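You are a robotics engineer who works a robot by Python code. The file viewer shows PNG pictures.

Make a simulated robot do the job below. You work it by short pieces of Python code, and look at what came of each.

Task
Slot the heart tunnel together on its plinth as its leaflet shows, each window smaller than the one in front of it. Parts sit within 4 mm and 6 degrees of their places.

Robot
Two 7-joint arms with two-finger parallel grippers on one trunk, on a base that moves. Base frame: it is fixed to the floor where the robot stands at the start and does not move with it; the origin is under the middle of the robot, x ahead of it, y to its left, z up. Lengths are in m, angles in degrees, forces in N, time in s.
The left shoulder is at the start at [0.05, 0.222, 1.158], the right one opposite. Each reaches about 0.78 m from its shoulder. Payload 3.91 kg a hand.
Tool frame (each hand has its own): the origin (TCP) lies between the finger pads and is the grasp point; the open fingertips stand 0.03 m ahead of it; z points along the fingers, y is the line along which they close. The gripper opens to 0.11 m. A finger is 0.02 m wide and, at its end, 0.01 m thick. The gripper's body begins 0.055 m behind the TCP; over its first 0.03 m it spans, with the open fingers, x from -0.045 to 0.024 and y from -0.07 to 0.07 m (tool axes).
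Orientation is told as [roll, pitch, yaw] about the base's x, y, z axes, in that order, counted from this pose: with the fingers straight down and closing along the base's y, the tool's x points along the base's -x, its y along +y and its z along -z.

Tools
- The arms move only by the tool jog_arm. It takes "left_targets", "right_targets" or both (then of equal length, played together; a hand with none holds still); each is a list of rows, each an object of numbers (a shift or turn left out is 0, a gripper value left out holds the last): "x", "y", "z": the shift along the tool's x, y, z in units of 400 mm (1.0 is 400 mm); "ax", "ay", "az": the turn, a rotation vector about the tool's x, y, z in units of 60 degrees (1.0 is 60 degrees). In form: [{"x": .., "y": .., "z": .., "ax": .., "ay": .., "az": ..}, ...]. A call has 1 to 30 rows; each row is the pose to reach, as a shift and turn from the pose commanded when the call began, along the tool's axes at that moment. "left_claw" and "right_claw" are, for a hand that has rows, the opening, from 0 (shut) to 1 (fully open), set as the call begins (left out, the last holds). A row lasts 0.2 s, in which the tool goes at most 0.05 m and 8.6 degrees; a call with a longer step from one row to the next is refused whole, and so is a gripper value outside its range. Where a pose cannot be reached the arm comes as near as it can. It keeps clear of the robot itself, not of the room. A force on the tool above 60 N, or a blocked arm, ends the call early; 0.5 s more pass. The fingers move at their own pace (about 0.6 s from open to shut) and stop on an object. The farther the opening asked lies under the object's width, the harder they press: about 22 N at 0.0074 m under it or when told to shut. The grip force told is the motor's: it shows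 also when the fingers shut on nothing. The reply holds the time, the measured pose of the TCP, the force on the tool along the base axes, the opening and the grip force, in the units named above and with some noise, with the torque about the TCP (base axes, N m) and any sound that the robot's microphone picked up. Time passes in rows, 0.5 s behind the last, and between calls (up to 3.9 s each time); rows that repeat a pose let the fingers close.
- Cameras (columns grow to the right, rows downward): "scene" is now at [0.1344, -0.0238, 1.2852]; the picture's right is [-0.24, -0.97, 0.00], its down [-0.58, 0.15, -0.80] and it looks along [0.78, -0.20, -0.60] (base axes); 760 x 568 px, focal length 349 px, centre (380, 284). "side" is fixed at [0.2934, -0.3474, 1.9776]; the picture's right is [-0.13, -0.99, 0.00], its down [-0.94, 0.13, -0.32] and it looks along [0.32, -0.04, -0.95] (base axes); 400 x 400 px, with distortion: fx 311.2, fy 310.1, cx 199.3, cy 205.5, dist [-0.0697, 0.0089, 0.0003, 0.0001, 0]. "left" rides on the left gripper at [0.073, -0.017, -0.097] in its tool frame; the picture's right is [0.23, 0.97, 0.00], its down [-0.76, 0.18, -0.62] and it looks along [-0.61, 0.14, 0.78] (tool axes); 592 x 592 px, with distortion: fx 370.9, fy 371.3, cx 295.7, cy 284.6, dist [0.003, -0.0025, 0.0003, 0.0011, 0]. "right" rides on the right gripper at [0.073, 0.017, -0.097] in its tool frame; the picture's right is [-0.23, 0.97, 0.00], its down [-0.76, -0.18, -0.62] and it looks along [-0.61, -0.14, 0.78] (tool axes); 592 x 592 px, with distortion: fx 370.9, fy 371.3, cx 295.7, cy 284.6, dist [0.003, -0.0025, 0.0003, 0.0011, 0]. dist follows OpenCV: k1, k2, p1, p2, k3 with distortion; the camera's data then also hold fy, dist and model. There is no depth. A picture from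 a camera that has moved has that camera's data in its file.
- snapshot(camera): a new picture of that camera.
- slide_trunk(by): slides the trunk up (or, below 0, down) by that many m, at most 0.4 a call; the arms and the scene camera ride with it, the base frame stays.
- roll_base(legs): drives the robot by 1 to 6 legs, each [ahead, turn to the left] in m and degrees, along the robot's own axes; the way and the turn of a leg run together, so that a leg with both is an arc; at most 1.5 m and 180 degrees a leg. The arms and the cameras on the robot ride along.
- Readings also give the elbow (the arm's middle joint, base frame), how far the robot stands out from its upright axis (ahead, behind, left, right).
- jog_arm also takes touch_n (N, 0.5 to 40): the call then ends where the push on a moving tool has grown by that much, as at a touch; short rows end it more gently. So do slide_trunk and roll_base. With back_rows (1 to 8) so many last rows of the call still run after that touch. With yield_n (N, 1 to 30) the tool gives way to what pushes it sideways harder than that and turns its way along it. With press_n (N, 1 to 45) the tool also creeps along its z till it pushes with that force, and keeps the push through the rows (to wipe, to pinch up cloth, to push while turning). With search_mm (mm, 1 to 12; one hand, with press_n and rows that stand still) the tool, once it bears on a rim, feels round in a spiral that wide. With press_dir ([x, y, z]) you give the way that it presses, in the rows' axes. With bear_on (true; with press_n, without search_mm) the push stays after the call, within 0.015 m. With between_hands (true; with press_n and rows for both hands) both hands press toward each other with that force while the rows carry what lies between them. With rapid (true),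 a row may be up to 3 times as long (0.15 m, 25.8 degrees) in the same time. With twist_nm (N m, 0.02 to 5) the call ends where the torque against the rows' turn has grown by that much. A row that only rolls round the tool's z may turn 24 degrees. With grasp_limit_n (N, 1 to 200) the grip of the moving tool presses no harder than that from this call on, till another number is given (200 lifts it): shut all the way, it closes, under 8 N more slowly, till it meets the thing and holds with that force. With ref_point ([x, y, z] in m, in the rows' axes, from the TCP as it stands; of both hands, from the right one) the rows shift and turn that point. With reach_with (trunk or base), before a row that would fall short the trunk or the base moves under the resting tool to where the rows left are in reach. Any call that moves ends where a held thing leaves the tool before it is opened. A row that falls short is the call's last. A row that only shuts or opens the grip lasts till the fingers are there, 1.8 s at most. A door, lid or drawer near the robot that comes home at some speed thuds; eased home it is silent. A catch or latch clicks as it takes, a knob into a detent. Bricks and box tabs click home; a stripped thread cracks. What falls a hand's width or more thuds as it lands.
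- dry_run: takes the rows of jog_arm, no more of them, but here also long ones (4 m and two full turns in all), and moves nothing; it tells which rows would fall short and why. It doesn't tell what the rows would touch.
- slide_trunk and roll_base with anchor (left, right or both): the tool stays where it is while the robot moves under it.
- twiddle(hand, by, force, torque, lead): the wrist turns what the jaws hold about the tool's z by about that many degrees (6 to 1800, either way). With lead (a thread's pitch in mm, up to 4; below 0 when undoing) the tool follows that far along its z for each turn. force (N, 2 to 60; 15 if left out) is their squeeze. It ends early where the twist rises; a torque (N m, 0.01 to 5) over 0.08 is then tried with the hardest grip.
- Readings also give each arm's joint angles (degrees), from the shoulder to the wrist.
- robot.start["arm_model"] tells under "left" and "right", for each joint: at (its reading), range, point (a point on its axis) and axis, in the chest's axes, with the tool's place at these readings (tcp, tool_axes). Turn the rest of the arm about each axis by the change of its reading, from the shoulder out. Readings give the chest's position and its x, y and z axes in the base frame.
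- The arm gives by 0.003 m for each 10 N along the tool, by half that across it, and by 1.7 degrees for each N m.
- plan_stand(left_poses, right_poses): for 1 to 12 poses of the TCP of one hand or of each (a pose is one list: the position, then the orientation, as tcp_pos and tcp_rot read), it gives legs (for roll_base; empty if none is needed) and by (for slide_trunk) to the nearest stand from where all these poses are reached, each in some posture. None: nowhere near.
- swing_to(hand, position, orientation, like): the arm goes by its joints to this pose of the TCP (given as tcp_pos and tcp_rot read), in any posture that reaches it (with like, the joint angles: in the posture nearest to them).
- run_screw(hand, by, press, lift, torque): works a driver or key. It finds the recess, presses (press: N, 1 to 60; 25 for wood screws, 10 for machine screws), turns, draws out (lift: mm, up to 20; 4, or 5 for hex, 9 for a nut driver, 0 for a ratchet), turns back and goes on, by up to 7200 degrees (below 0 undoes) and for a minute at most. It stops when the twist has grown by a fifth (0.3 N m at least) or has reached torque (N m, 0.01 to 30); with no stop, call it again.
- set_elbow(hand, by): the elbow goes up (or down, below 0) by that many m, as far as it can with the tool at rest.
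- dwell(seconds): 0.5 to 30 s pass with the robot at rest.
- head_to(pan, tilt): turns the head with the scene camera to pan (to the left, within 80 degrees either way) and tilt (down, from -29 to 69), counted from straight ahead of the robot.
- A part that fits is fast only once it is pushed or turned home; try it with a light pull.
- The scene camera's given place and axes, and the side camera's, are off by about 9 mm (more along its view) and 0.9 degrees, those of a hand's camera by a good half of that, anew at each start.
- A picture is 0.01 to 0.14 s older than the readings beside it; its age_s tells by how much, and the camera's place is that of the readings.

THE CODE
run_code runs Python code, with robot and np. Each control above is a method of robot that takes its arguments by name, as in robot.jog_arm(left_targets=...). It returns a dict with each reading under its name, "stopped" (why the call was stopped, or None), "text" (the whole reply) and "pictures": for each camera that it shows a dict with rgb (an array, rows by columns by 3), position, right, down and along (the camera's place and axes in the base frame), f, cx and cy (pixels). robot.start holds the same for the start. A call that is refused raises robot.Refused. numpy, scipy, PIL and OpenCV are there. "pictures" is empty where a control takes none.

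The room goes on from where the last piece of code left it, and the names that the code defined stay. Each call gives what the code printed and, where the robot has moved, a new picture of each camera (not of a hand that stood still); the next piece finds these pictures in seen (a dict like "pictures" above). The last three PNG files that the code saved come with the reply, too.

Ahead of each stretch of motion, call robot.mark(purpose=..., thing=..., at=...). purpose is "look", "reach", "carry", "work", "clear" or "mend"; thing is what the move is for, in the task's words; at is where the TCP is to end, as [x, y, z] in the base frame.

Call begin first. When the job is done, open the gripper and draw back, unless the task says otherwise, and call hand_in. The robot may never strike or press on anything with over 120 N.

Request:
begin()

```text
The code runs in /workdir/runs/start0.
clock: 0.0
left_tcp_pos: [0.4431, 0.0701, 1.1708]
left_tcp_rot: [0.0, 0.0, 0.0]
left_contact_force: [-0.2, 1.0, 0.2]
left_torque: [0.02, 0.01, 0.0]
left_gripper_width: 0.11
left_grip_force: 0.1
left_joint angles: [113.9, 21.3, -84.9, 82.3, -69.1, 106.0, -114.9]
left_elbow: [0.3096, 0.3146, 1.2768]
right_tcp_pos: [0.3951, -0.2567, 1.1039]
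right_tcp_rot: [0.0, -0.1, 0.1]
right_contact_force: [0.5, 0.4, -0.1]
right_torque: [0.02, 0.03, 0.05]
right_gripper_width: 0.1099
right_grip_force: 0.0
right_joint angles: [-25.3, 137.5, 31.9, 108.9, -50.4, 75.2, -142.6]
right_elbow: [0.162, -0.4155, 1.3565]
trunk travel left (down, up): [-0.4, 0.082]
robot x, y, heading: [0.0005, -0.0028, 0.1]
stands out: [0.488, 0.293, 0.375, 0.49]
chest position: [0.0016, 0.0009, 1.159]
chest axes: [[1.0, 0.0, 0.0], [0.0, 1.0, 0.0], [0.0, 0.0, 1.0]]
head pan, tilt: [-14.2, 36.7]
at 0 s; pictures: scene, right, left, side
```

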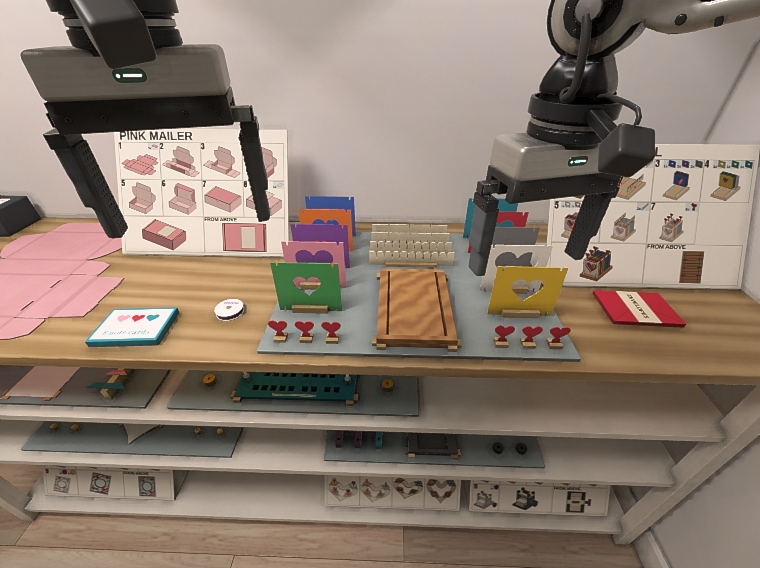

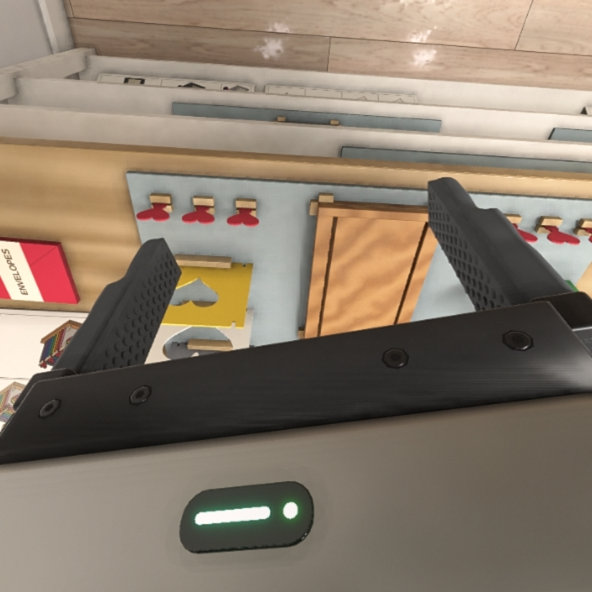

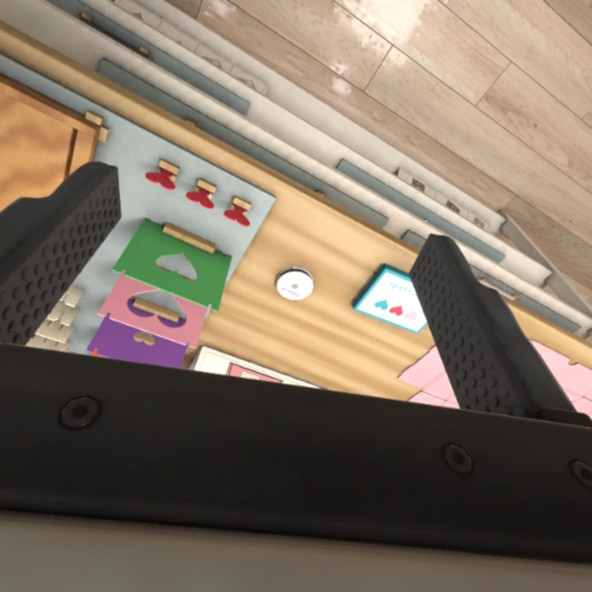

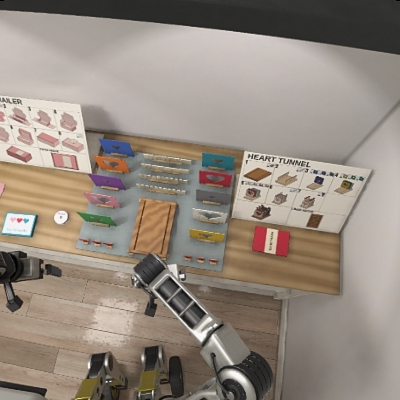

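```python
import cv2, numpy as np, os
from PIL import Image
print(os.getcwd())
S=robot.start
print(S.keys())
for k,p in S['pictures'].items():
    print(k,{a:b for a,b in p.items() if a!='rgb'})
print(S['arm_model'])
def crop(p,x0,y0,x1,y1,s,name):
    im=p['rgb'] if isinstance(p,dict) else p
    c=cv2.resize(np.ascontiguousarray(im[y0:y1,x0:x1]),None,fx=s,fy=s,interpolation=cv2.INTER_CUBIC)
    Image.fromarray(c).save(name)
crop(S['pictures']['scene'],530,130,760,310,5,'a.png')
crop(S['pictures']['scene'],240,180,600,380,4,'b.png')
crop(S['pictures']['side'],220,140,385,245,7,'c.png')
```

```text
/workdir/runs/start0
dict_keys(['stopped', 'text', 'clock', 'left_tcp_pos', 'left_tcp_rot', 'left_contact_force', 'left_torque', 'left_gripper_width', 'left_grip_force', 'left_joint angles', 'left_elbow', 'right_tcp_pos', 'right_tcp_rot', 'right_contact_force', 'right_torque', 'right_gripper_width', 'right_grip_force', 'right_joint angles', 'right_elbow', 'trunk travel left (down, up)', 'robot x, y, heading', 'stands out', 'chest position', 'chest axes', 'head pan, tilt', 'pictures', 'arm_model'])
scene {'position': array([ 0.1344, -0.0238,  1.2852]), 'right': array([-0.2446, -0.9696,  0.    ]), 'down': array([-0.5789,  0.146 , -0.8022]), 'along': array([ 0.7778, -0.1962, -0.597 ]), 'f': 348.6, 'cx': 380.0, 'cy': 284.0, 'age_s': 0.047}
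right {'position': array([ 0.3233, -0.2388,  1.1997]), 'right': array([2.284e-01, 9.736e-01, 7.000e-04]), 'down': array([ 0.7612, -0.1791,  0.6233]), 'along': array([ 0.607 , -0.1418, -0.7819]), 'f': 370.9, 'cx': 295.7, 'cy': 284.6, 'fy': 371.3, 'dist': array([ 0.003 , -0.0025,  0.0003,  0.0011,  0.    ]), 'model': 'radial', 'age_s': 0.022}
left {'position': array([0.3709, 0.0536, 1.2688]), 'right': array([-2.273e-01,  9.738e-01,  2.000e-04]), 'down': array([0.7619, 0.1777, 0.6229]), 'along': array([ 0.6065,  0.1418, -0.7823]), 'f': 370.9, 'cx': 295.7, 'cy': 284.6, 'fy': 371.3, 'dist': array([ 0.003 , -0.0025,  0.0003,  0.0011,  0.    ]), 'model': 'radial', 'age_s': 0.03}
side {'position': array([ 0.2934, -0.3474,  1.9776]), 'right': array([-0.1339, -0.991 ,  0.    ]), 'down': array([-0.9381,  0.1268, -0.3224]), 'along': array([ 0.3195, -0.0432, -0.9466]), 'f': 311.2, 'cx': 199.3, 'cy': 205.5, 'fy': 310.1, 'dist': array([-0.0697,  0.0089,  0.0003,  0.0001,  0.    ]), 'model': 'radial', 'age_s': 0.045}
{'left': {'at': [113.89, 21.25, -84.87, 82.31, -69.05, 106.03, -114.94], 'range': [[-66.0, 170.0], [-23.0, 147.0], [-147.0, 147.0], [2.0, 144.0], [-164.0, 164.0], [-115.0, 115.0], [-172.0, 172.0]], 'point': [[0.05, 0.1578, 0.0], [0.05, 0.2222, 0.0], [0.1261, 0.2546, 0.0337], [0.3095, 0.3116, 0.1169], [0.3629, 0.2409, 0.1492], [0.4423, 0.0703, 0.2033], [0.4423, 0.0702, 0.1483]], 'axis': [[0.0, -1.0, 0.0], [-0.405, 0.0, 0.9143], [-0.8521, -0.3625, -0.3774], [0.433, -0.0833, -0.8976], [-0.4053, 0.8714, -0.2764], [0.9068, 0.4217, 0.0], [0.0, 0.0002, 1.0]], 'slides': [False, False, False, False, False, False, False], 'tcp': [0.4423, 0.0702, 0.0133], 'tool_axes': [[-1.0, 0.0, 0.0], [0.0, 1.0, -0.0002], [0.0, -0.0002, -1.0]]}, 'right': {'at': [-25.35, 137.46, 31.87, 108.89, -50.37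, 75.23, -142.62], 'range': [[-66.0, 170.0], [-23.0, 147.0], [-147.0, 147.0], [2.0, 144.0], [-164.0, 164.0], [-115.0, 115.0], [-172.0, 172.0]], 'point': [[0.05, -0.1578, 0.0], [0.05, -0.2222, 0.0], [0.0782, -0.2826, 0.0595], [0.1623, -0.4157, 0.1974], [0.245, -0.3718, 0.1862], [0.3956, -0.2569, 0.1364], [0.3956, -0.2569, 0.0814]], 'axis': [[0.0, -1.0, 0.0], [-0.9037, 0.0, 0.4281], [0.3154, -0.6761, 0.6659], [-0.2313, 0.6258, 0.7449], [0.7686, 0.587, -0.2545], [-0.6069, 0.7948, 0.0001], [0.0003, 0.0004, -1.0]], 'slides': [False, False, False, False, False, False, False], 'tcp': [0.3956, -0.2568, -0.0536], 'tool_axes': [[-1.0, 0.0003, -0.0003], [0.0003, 1.0, 0.0004], [0.0003, 0.0004, -1.0]]}}
at 0 s; pictures: a.png, b.png, c.png
```

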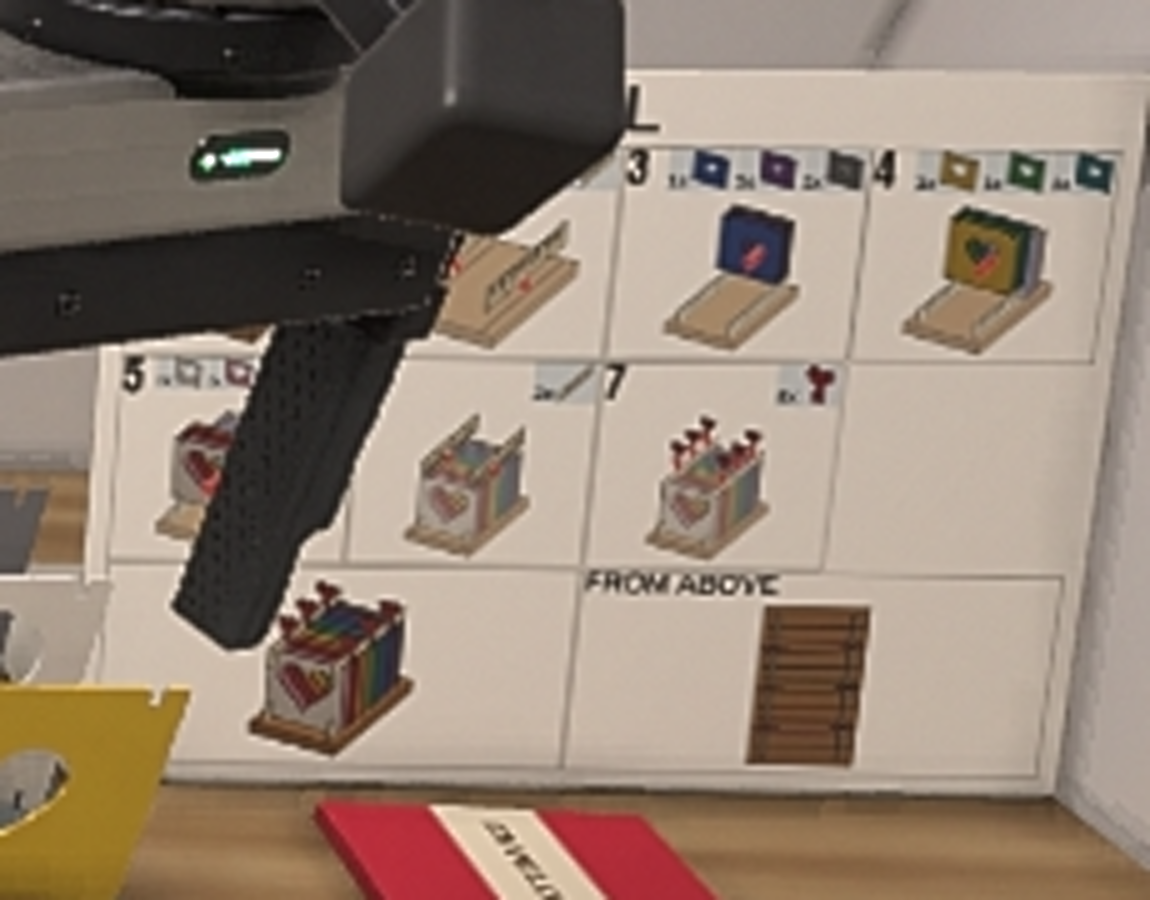

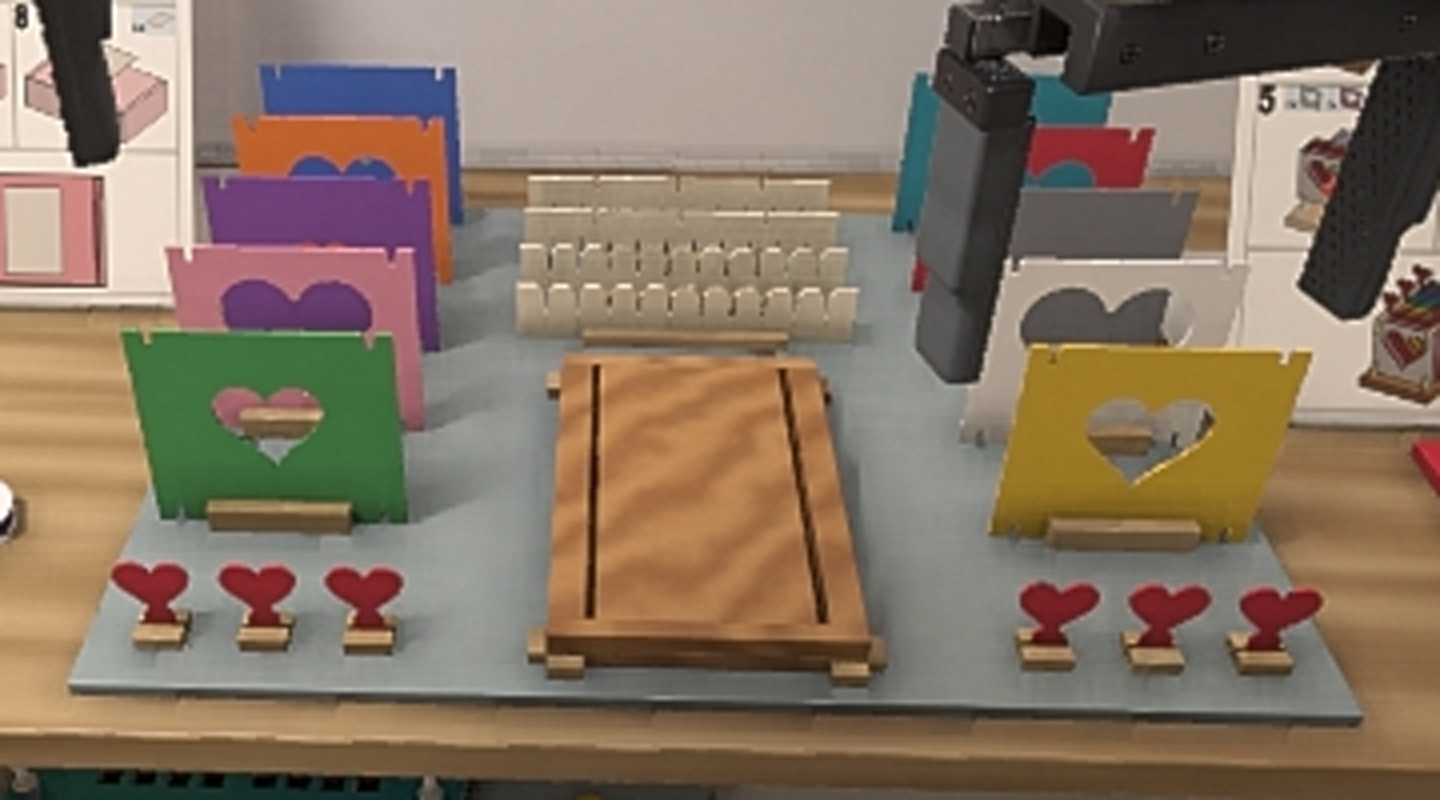

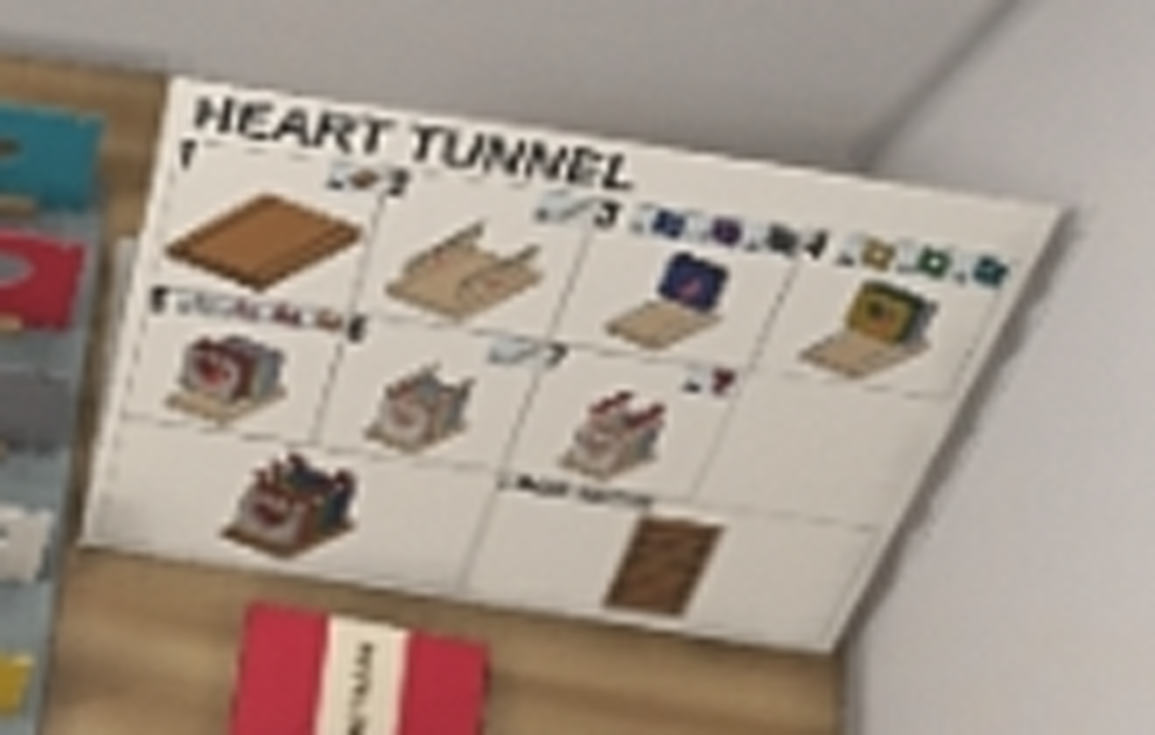

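```python
import time
r=robot.snapshot(camera='scene'); print(r.keys()); print(r['text'])
def snap(cam,n=6):
    acc=None
    for i in range(n):
        p=robot.snapshot(camera=cam)['pictures'][cam]
        acc=p['rgb'].astype(np.float32) if acc is None else acc+p['rgb']
    q=dict(p); q['rgb']=np.clip(acc/n+0.5,0,255).astype(np.uint8); q['rgbf']=acc/n
    return q
P0={c:snap(c,8) for c in ['scene','side','left','right']}
def K_(p): return np.array([[p['f'],0,p['cx']],[0,p.get('fy',p['f']),p['cy']],[0,0,1.]])
def D_(p): return np.array(p.get('dist',np.zeros(5)),float)
def Rc(p):
    M=np.array([p['right'],p['down'],p['along']],float)
    u,s,vt=np.linalg.svd(M); return u@vt
def proj(p,X):
    X=np.atleast_2d(np.array(X,float)); Y=(X-p['position'])@Rc(p).T
    uv,_=cv2.projectPoints(Y,np.zeros(3),np.zeros(3),K_(p),D_(p)); return uv.reshape(-1,2)
def ray(p,u,v):
    n=cv2.undistortPoints(np.array([[[u,v]]],float),K_(p),D_(p)).ravel()
    d=Rc(p).T@np.array([n[0],n[1],1]); return d/np.linalg.norm(d)
def onz(p,u,v,z):
    d=ray(p,u,v); return p['position']+d*(z-p['position'][2])/d[2]
def tri(obs):
    A=np.zeros((3,3));b=np.zeros(3)
    for p,u,v in obs:
        d=ray(p,u,v);M=np.eye(3)-np.outer(d,d);A+=M;b+=M@p['position']
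    X=np.linalg.solve(A,b)
    return X,[np.round(proj(p,X)[0]-[u,v],1) for p,u,v in obs]
def zoom(p,x0,y0,x1,y1,s,name,pts=None,step=10,lines=None):
    im=p['rgb'] if isinstance(p,dict) else p
    c=cv2.resize(np.ascontiguousarray(im[y0:y1,x0:x1]),None,fx=s,fy=s,interpolation=cv2.INTER_CUBIC)
    f=lambda u,v:((u-x0+0.5)*s-0.5,(v-y0+0.5)*s-0.5)
    if step:
        for u in range((x0//step+1)*step,x1,step):
            a=int(round(f(u,0)[0])); cv2.line(c,(a,0),(a,8),(255,255,0),1); 
            if u%(2*step)==0: cv2.putText(c,str(u),(a-14,22),0,0.45,(255,255,0),1,cv2.LINE_AA)
        for v in range((y0//step+1)*step,y1,step):
            a=int(round(f(0,v)[1])); cv2.line(c,(0,a),(8,a),(255,255,0),1)
            if v%(2*step)==0: cv2.putText(c,str(v),(10,a+5),0,0.45,(255,255,0),1,cv2.LINE_AA)
    if pts is not None:
        for u,v in pts:
            a,b=f(u,v); cv2.circle(c,(int(a*16),int(b*16)),40,(0,255,0),1,cv2.LINE_AA,4)
    if lines is not None:
        for L in lines:
            q=np.array([f(u,v) for u,v in L]); cv2.polylines(c,[np.int32(np.clip(q,-5000,5000)*16)],False,(0,255,0),1,cv2.LINE_AA,4)
    if name: Image.fromarray(c).save(name)
    return c
zoom(P0['scene'],250,185,430,370,7,'a.png')
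zoom(P0['scene'],410,185,590,370,7,'b.png')
zoom(P0['side'],65,125,245,285,7,'c.png')
```

```text
dict_keys(['stopped', 'text', 'taken', 'pictures'])
taken
at 0 s; pictures: a.png, b.png, c.png
```

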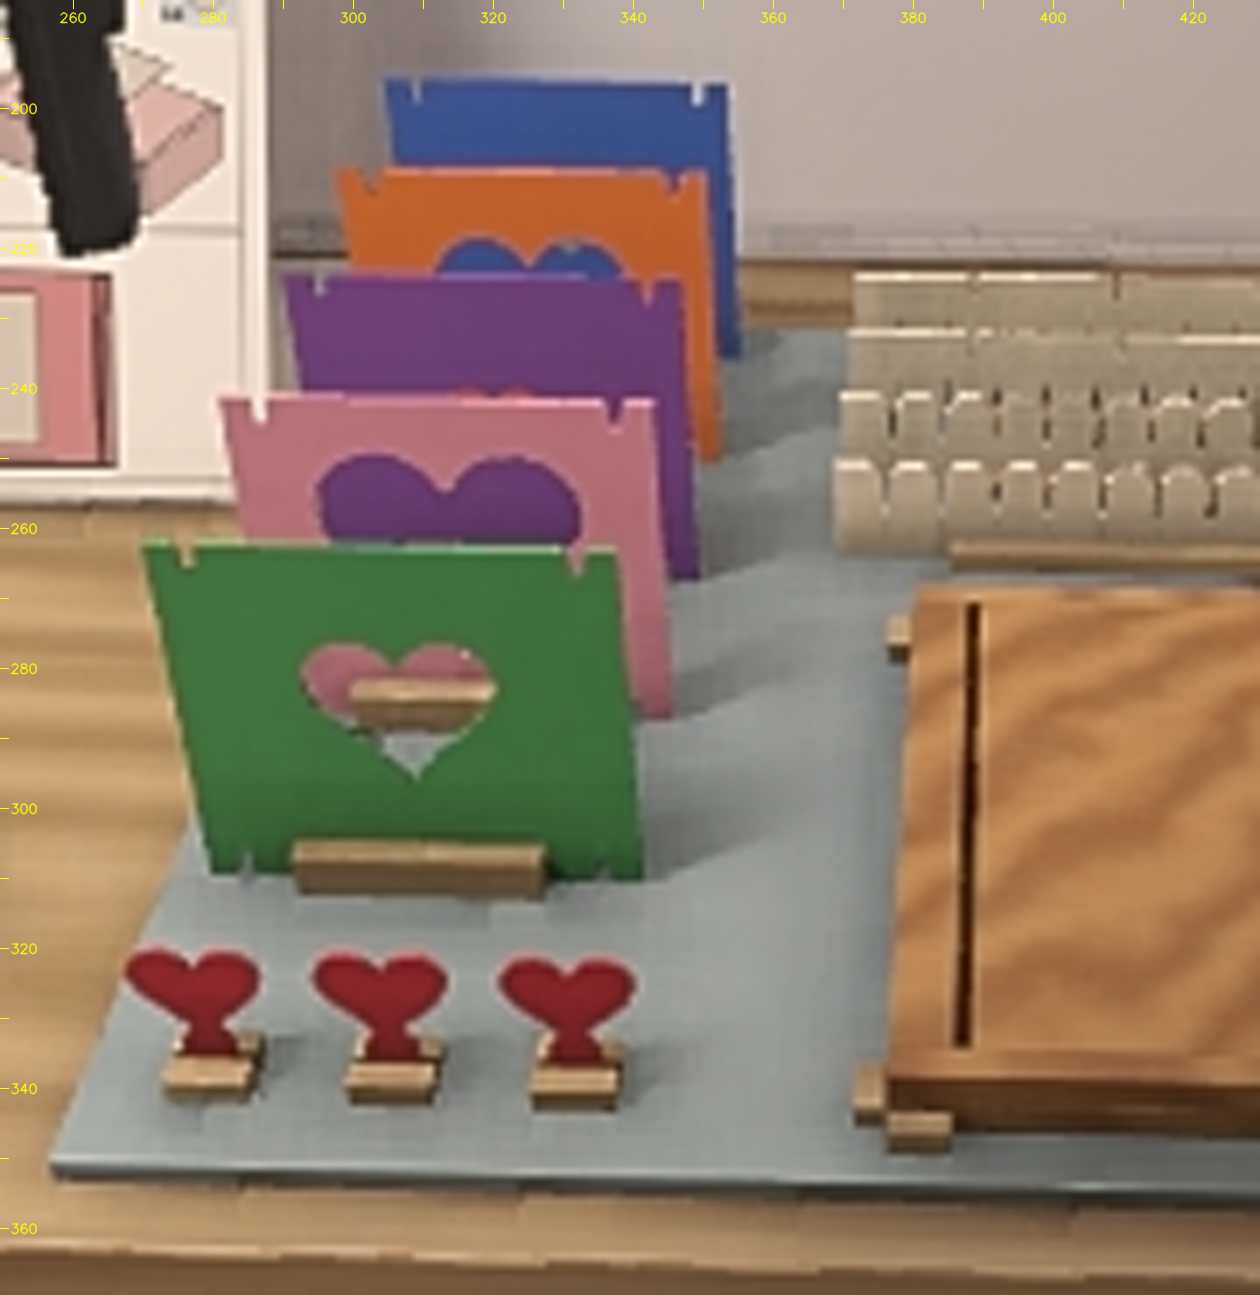

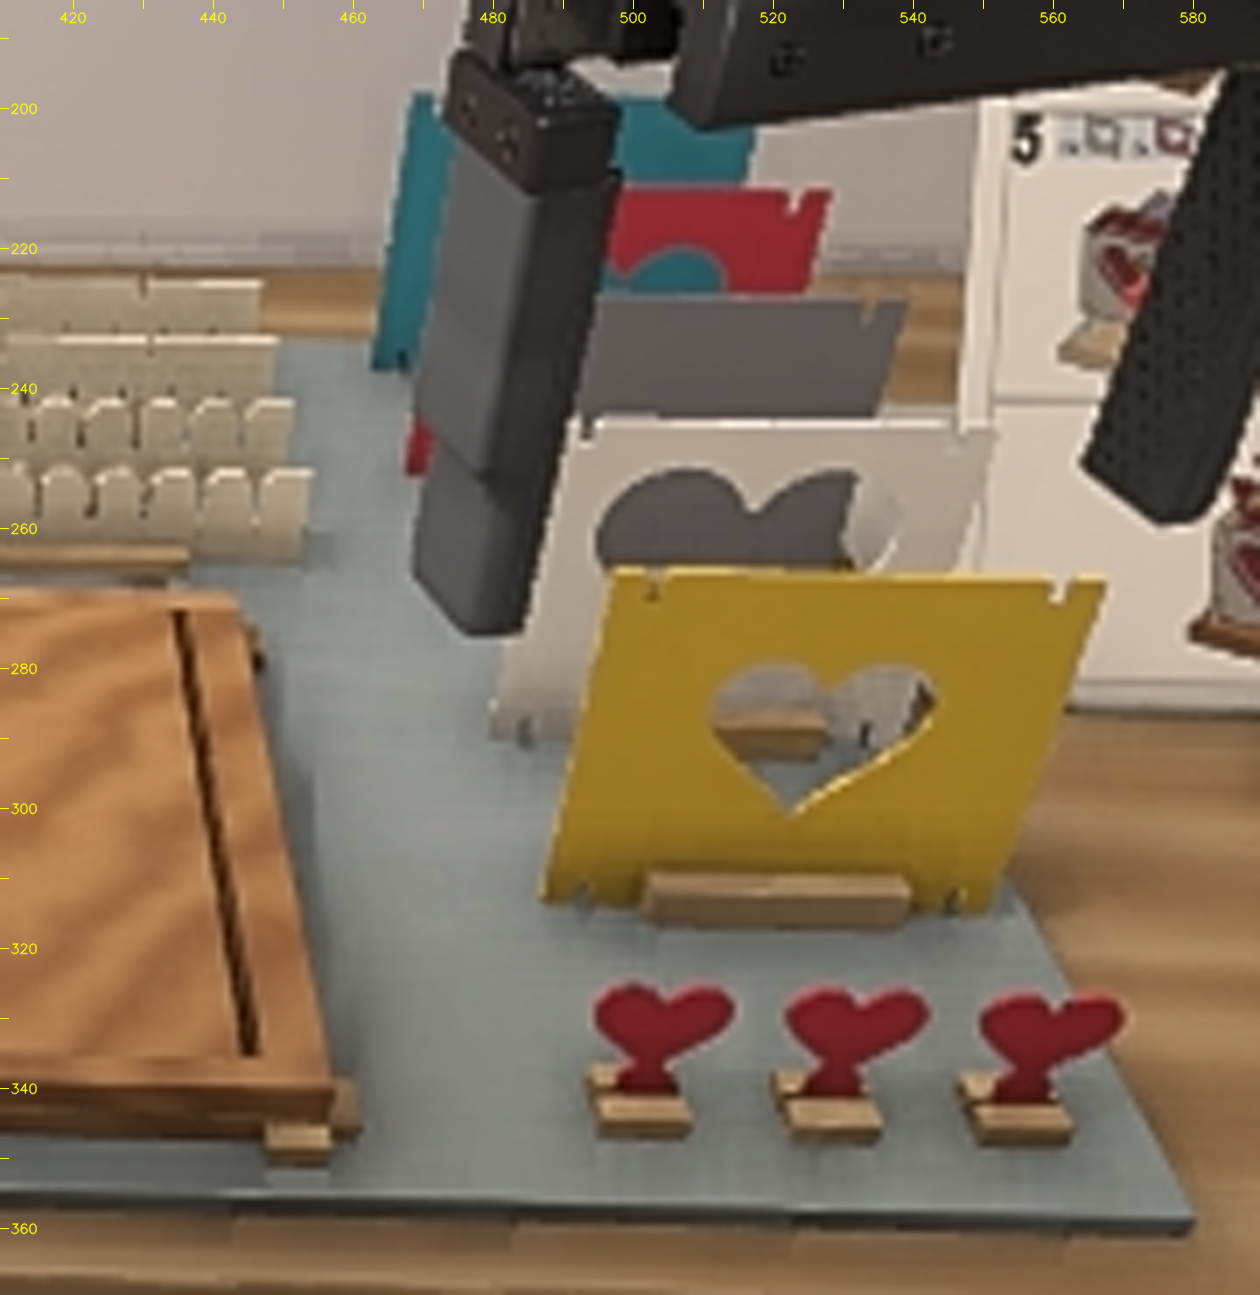

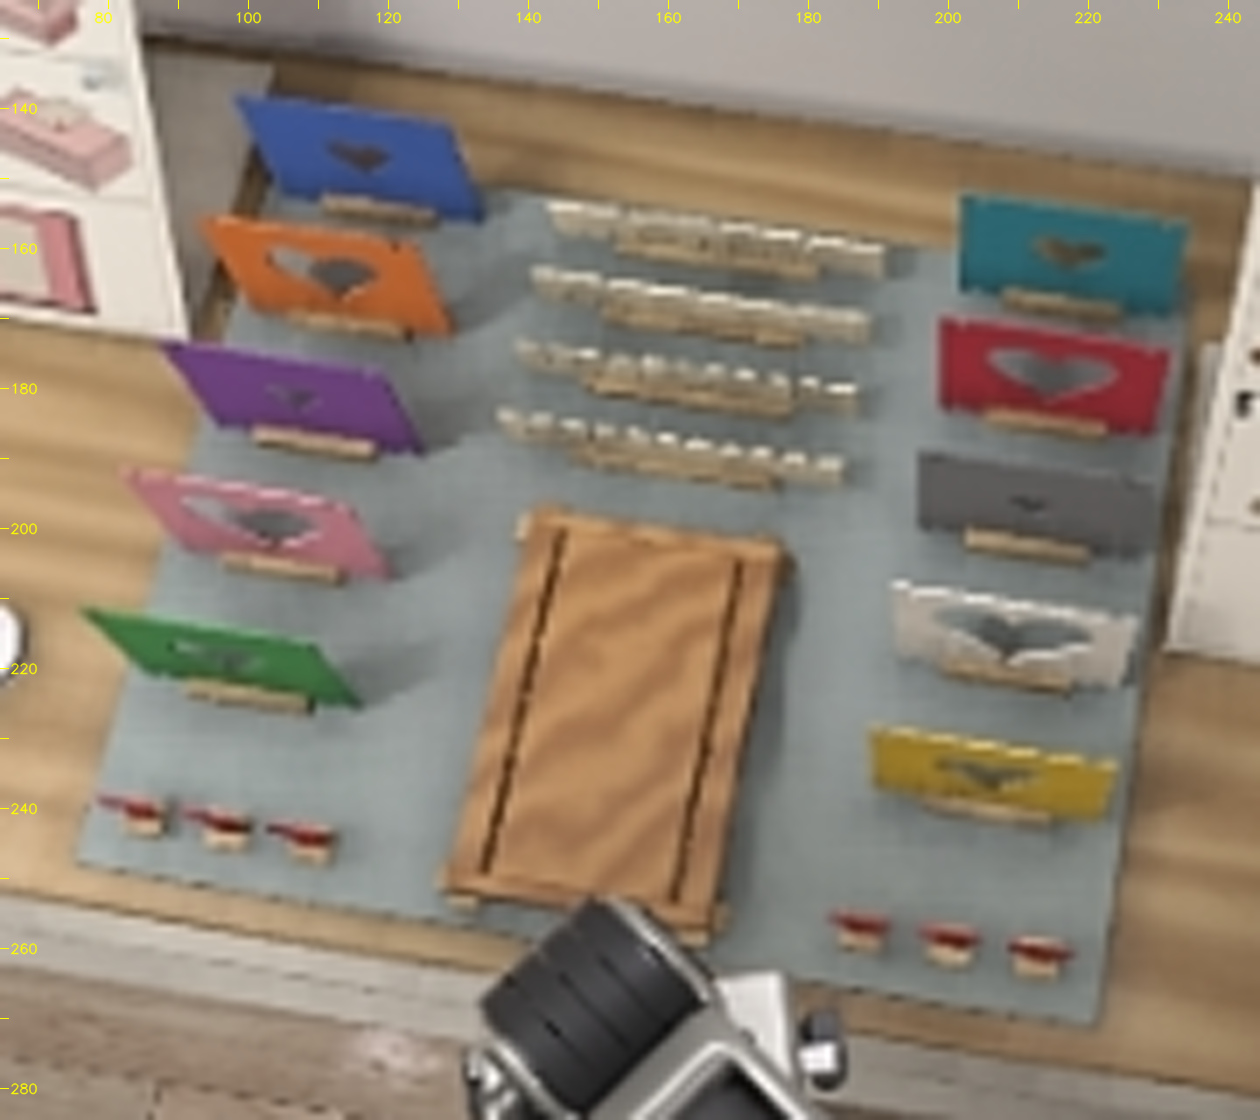

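```python
np.set_printoptions(precision=4,suppress=True,linewidth=160)
sc,sd=P0['scene'],P0['side']
pts={'matFL':((257,351),(75.5,247.5)),'matFR':((580.3,358.5),(221,270.5)),
'gLF':((387,334),(133.7,249)),'gRF':((445,335.5),(161,253)),'gLB':((388.5,270.7),(144.7,200)),'gRB':((435,272),(170.3,204.5)),
'greenTL':((270,262),(76,211.3)),'greenTR':((337.8,263),(110,216.5)),'greenBR':((341.5,310.3),(116.3,225.7)),
'yelTL':((497,265.5),(189,228.5)),'yelTR':((567.5,267.3),(224.3,233.5)),'yelBL':((486.7,313.5),(189.5,237.3)),'yelBR':((551,315),(222,242)),
'blueTL':((304.5,195.8),(98,138)),'blueTR':((353.5,196.5),(129,142.3)),'blueBR':((355.5,235.7),(133.7,156.3)),
'c1TL':((369,250.7),(135.5,183.3)),'c1TR':((454.3,251.7),(185.3,190.5)),
'c4TL':((371.5,223.7),(142.7,153.5)),'c4TR':((447,225),(191,160)),
}
T={}
for k,(a,b) in pts.items():
    X,e=tri([(sc,*a),(sd,*b)]);T[k]=X;print(k,X,e)
for a,b in [('matFL','matFR'),('gLF','gRF'),('gLF','gLB'),('gRF','gRB'),('greenTL','greenTR'),('greenTR','greenBR'),('yelTL','yelTR'),('c1TL','c1TR'),('c4TL','c4TR'),('greenTL','blueTL')]:
    d=T[b]-T[a];print(a,b,np.linalg.norm(d).round(4),np.degrees(np.arctan2(d[1],d[0])).round(1))
zoom(P0['right'],110,150,460,370,4,'a.png')
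zoom(P0['left'],20,90,300,380,4,'b.png')
zoom(P0['scene'],545,140,760,295,6,'c.png',step=0)
```

```text
matFL [0.5723 0.0777 0.8484] [array([-0.2, -0. ]), array([0.1, 0. ])]
matFR [ 0.424  -0.4403  0.8448] [array([3.4, 1.8]), array([-1. , -1.1])]
gLF [ 0.5357 -0.1393  0.8692] [array([1.3, 0.5]), array([-0.6, -0.3])]
gRF [ 0.5101 -0.2345  0.8661] [array([2.1, 1. ]), array([-0.9, -0.6])]
gLB [ 0.72   -0.1927  0.8658] [array([1.2, 0.5]), array([-0.7, -0.3])]
gRB [ 0.6896 -0.2869  0.8663] [array([1.7, 0.7]), array([-0.9, -0.5])]
greenTL [0.6759 0.0366 0.9529] [array([0.4, 0.1]), array([-0.2, -0. ])]
greenTR [ 0.6421 -0.0796  0.9527] [array([1.8, 0.6]), array([-0.9, -0.3])]
greenBR [ 0.6367 -0.0769  0.8502] [array([0.8, 0.3]), array([-0.4, -0.1])]
yelTL [ 0.5658 -0.3446  0.9524] [array([3. , 1.2]), array([-1.3, -0.9])]
yelTR [ 0.5336 -0.4612  0.9502] [array([3.3, 1.4]), array([-1.2, -1.1])]
yelBL [ 0.5593 -0.3424  0.8487] [array([2.7, 1.3]), array([-1.1, -0.9])]
yelBR [ 0.527  -0.4593  0.8467] [array([3.2, 1.5]), array([-1.2, -1.1])]
blueTL [ 0.9635 -0.0456  0.9498] [array([1. , 0.3]), array([-0.6, -0.1])]
blueTR [ 0.9285 -0.1615  0.9498] [array([1.5, 0.5]), array([-1. , -0.3])]
blueBR [ 0.9236 -0.1598  0.8458] [array([0.9, 0.3]), array([-0.6, -0.2])]
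c1TL [ 0.7871 -0.1653  0.8801] [array([0.9, 0.3]), array([-0.5, -0.2])]
c1TR [ 0.7337 -0.3492  0.8804] [array([2. , 0.8]), array([-1.1, -0.6])]
c4TL [ 0.9126 -0.2011  0.8801] [array([1.2, 0.5]), array([-0.8, -0.3])]
c4TR [ 0.8604 -0.3863  0.8783] [array([2. , 0.8]), array([-1.2, -0.7])]
matFL matFR 0.5389 -106.0
gLF gRF 0.0986 -105.0
gLF gLB 0.192 -16.2
gRF gRB 0.1869 -16.3
greenTL greenTR 0.121 -106.2
greenTR greenBR 0.1027 153.3
yelTL yelTR 0.121 -105.4
c1TL c1TR 0.1916 -106.2
c4TL c4TR 0.1924 -105.7
greenTL blueTL 0.2991 -15.9
at 0 s; pictures: a.png, b.png, c.png
```

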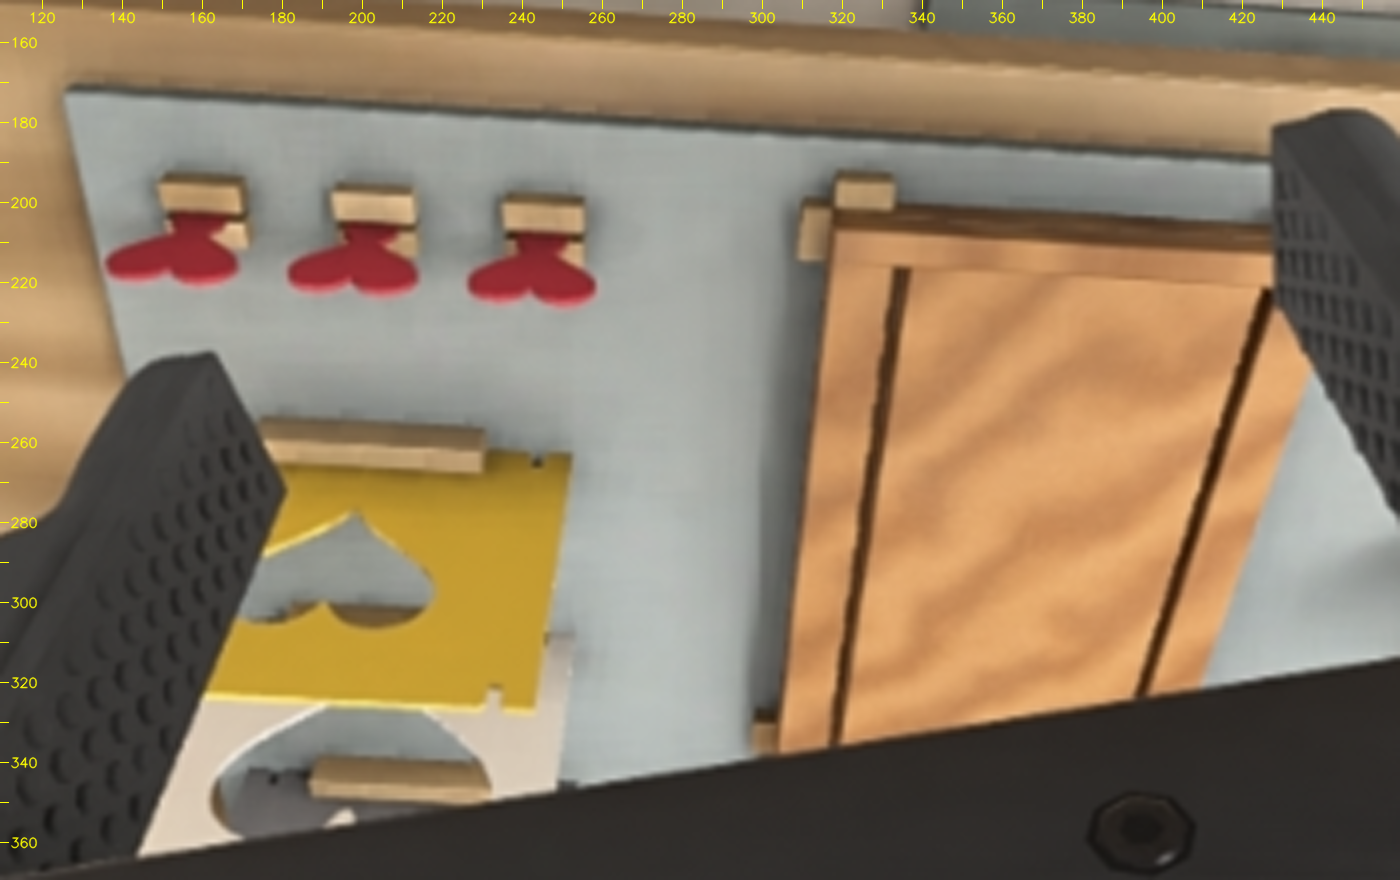

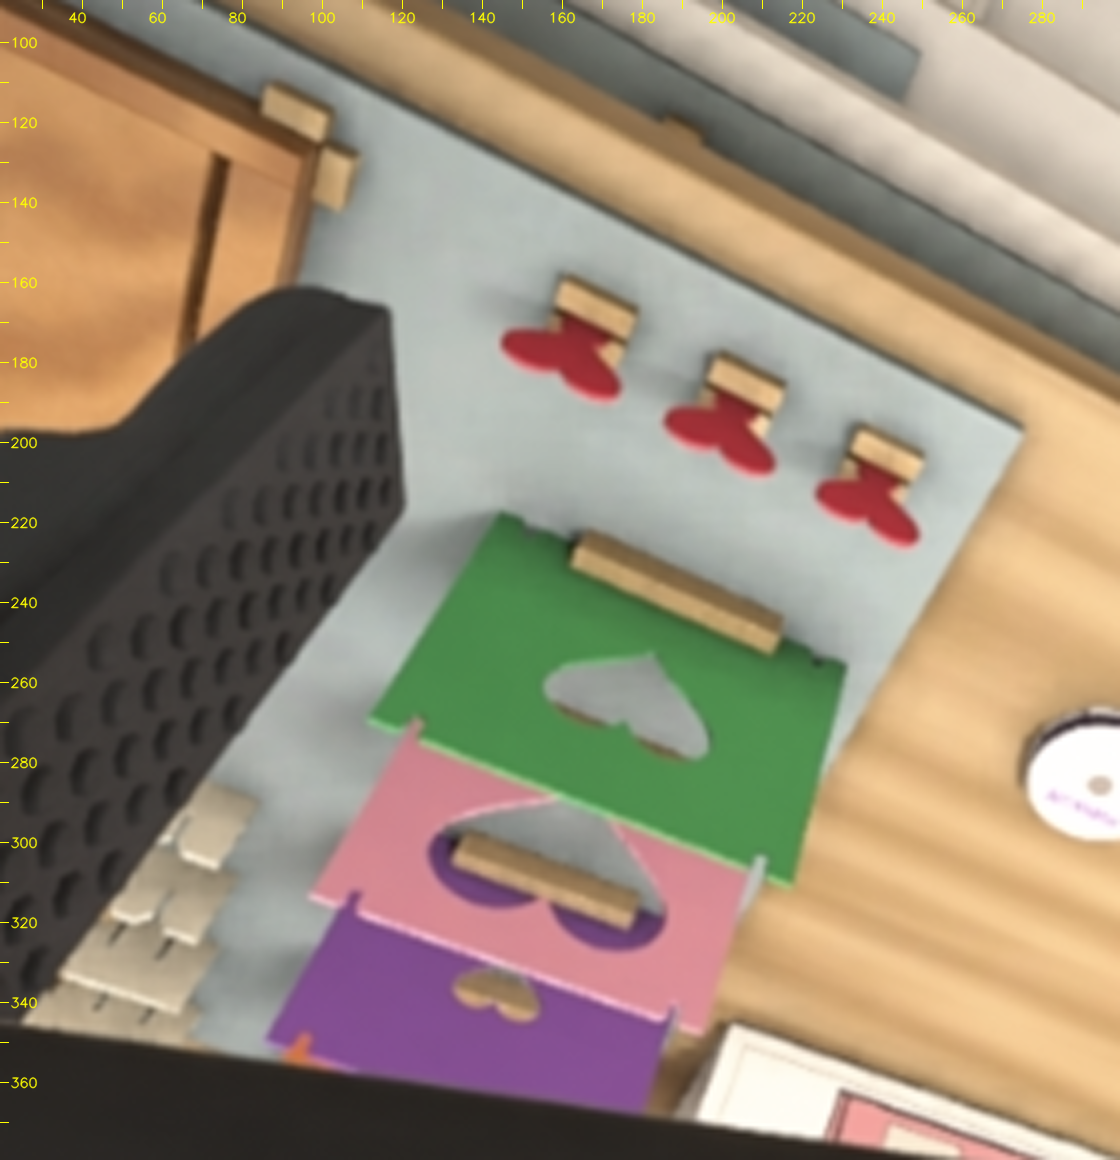

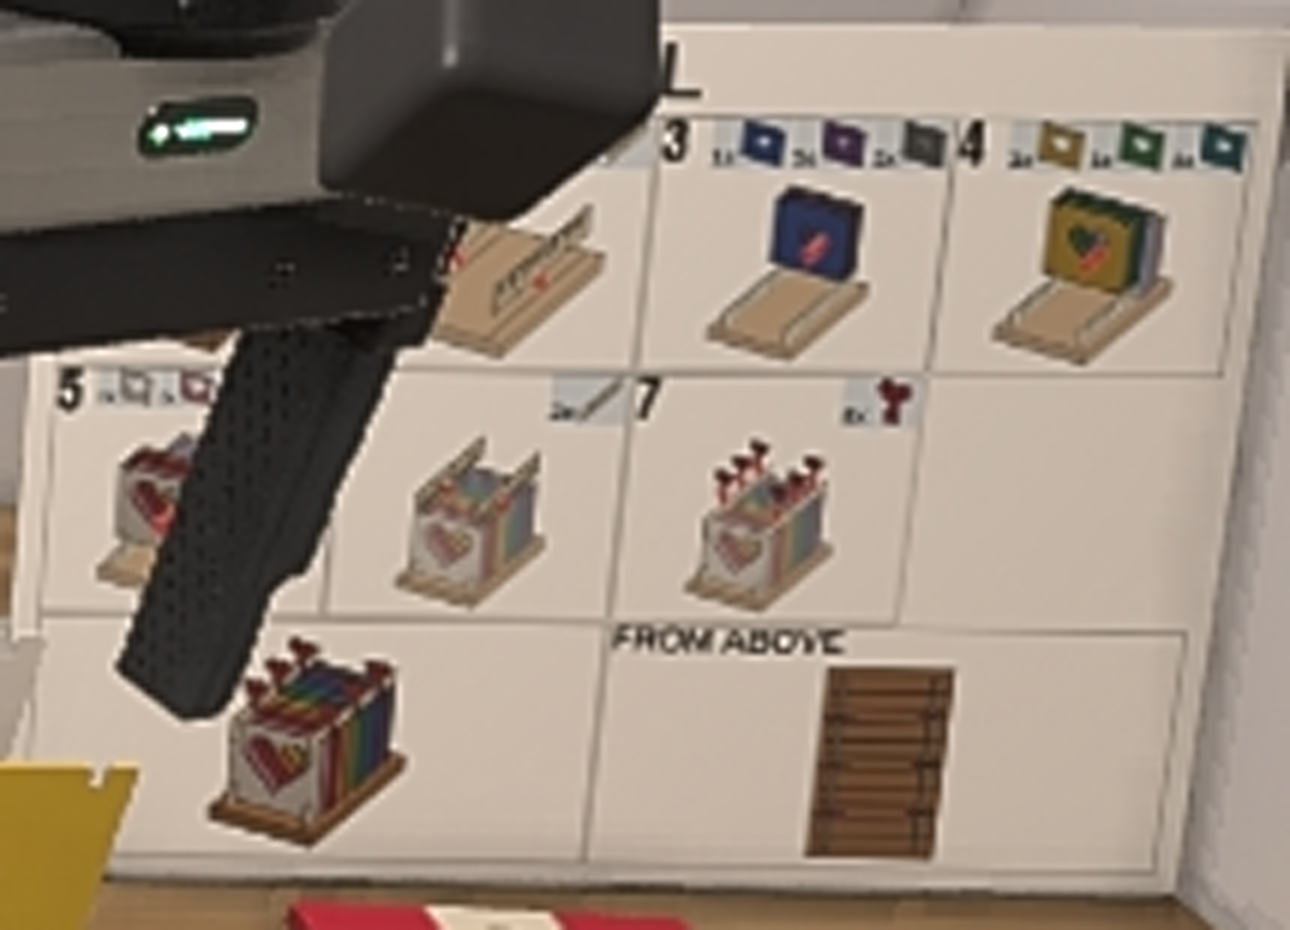

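```python
zoom(P0['side'],0,240,300,400,5,'a.png')
zoom(P0['scene'],0,340,760,568,2,'b.png',step=20)
zoom(P0['right'],0,0,592,200,2,'c.png',step=20)
th=np.radians(-16)
U=np.array([np.cos(th),np.sin(th),0]);V=np.array([-np.sin(th),np.cos(th),0]);Z=np.array([0,0,1.])
def W(u,v,z): return u*U+v*V+z*Z
def uvz(X): return np.array([X@U,X@V,X[2]])
for k in T: print(k,uvz(T[k]))
for yaw in (74,-106):
  for nm,kw in [('blue',dict(left_poses=[list(W(.939,.16,.965))+[0,0,yaw]])),('teal',dict(right_poses=[list(W(.939,-.236,.965))+[0,0,yaw]])),
     ('both',dict(left_poses=[list(W(.939,.16,.965))+[0,0,yaw]],right_poses=[list(W(.939,-.236,.965))+[0,0,yaw]]))]:
    r=robot.plan_stand(**kw); print(nm,yaw,r['text'])
```

```text
matFL [0.5288 0.2325 0.8484]
matFR [ 0.5289 -0.3064  0.8448]
gLF [0.5533 0.0138 0.8692]
gRF [ 0.555  -0.0848  0.8661]
gLB [0.7452 0.0132 0.8658]
gRB [ 0.7419 -0.0857  0.8663]
greenTL [0.6397 0.2215 0.9529]
greenTR [0.6392 0.1005 0.9527]
greenBR [0.6332 0.1016 0.8502]
yelTL [ 0.6389 -0.1753  0.9524]
yelTR [ 0.6401 -0.2963  0.9502]
yelBL [ 0.632  -0.175   0.8487]
yelBR [ 0.6332 -0.2962  0.8467]
blueTL [0.9387 0.2217 0.9498]
blueTR [0.937  0.1006 0.9498]
blueBR [0.9319 0.1009 0.8458]
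c1TL [0.8022 0.0581 0.8801]
c1TR [ 0.8015 -0.1335  0.8804]
c4TL [0.9327 0.0582 0.8801]
c4TR [ 0.9336 -0.1342  0.8783]
blue 74 legs: [[0.225, 0.0], [0.0, -90.0]]
by: 0.0
teal 74 legs: [[0.0, -56.3], [0.2704, 0.0], [0.0, 116.3]]
by: 0.0
both 74 legs: None
by: None
blue -106 legs: [[0.225, 0.0], [0.0, -90.0]]
by: 0.0
teal -106 legs: [[0.0, -56.3], [0.2704, 0.0], [0.0, 116.3]]
by: 0.0
both -106 legs: None
by: None
at 0 s; pictures: scene, side, a.png, b.png, c.png
```

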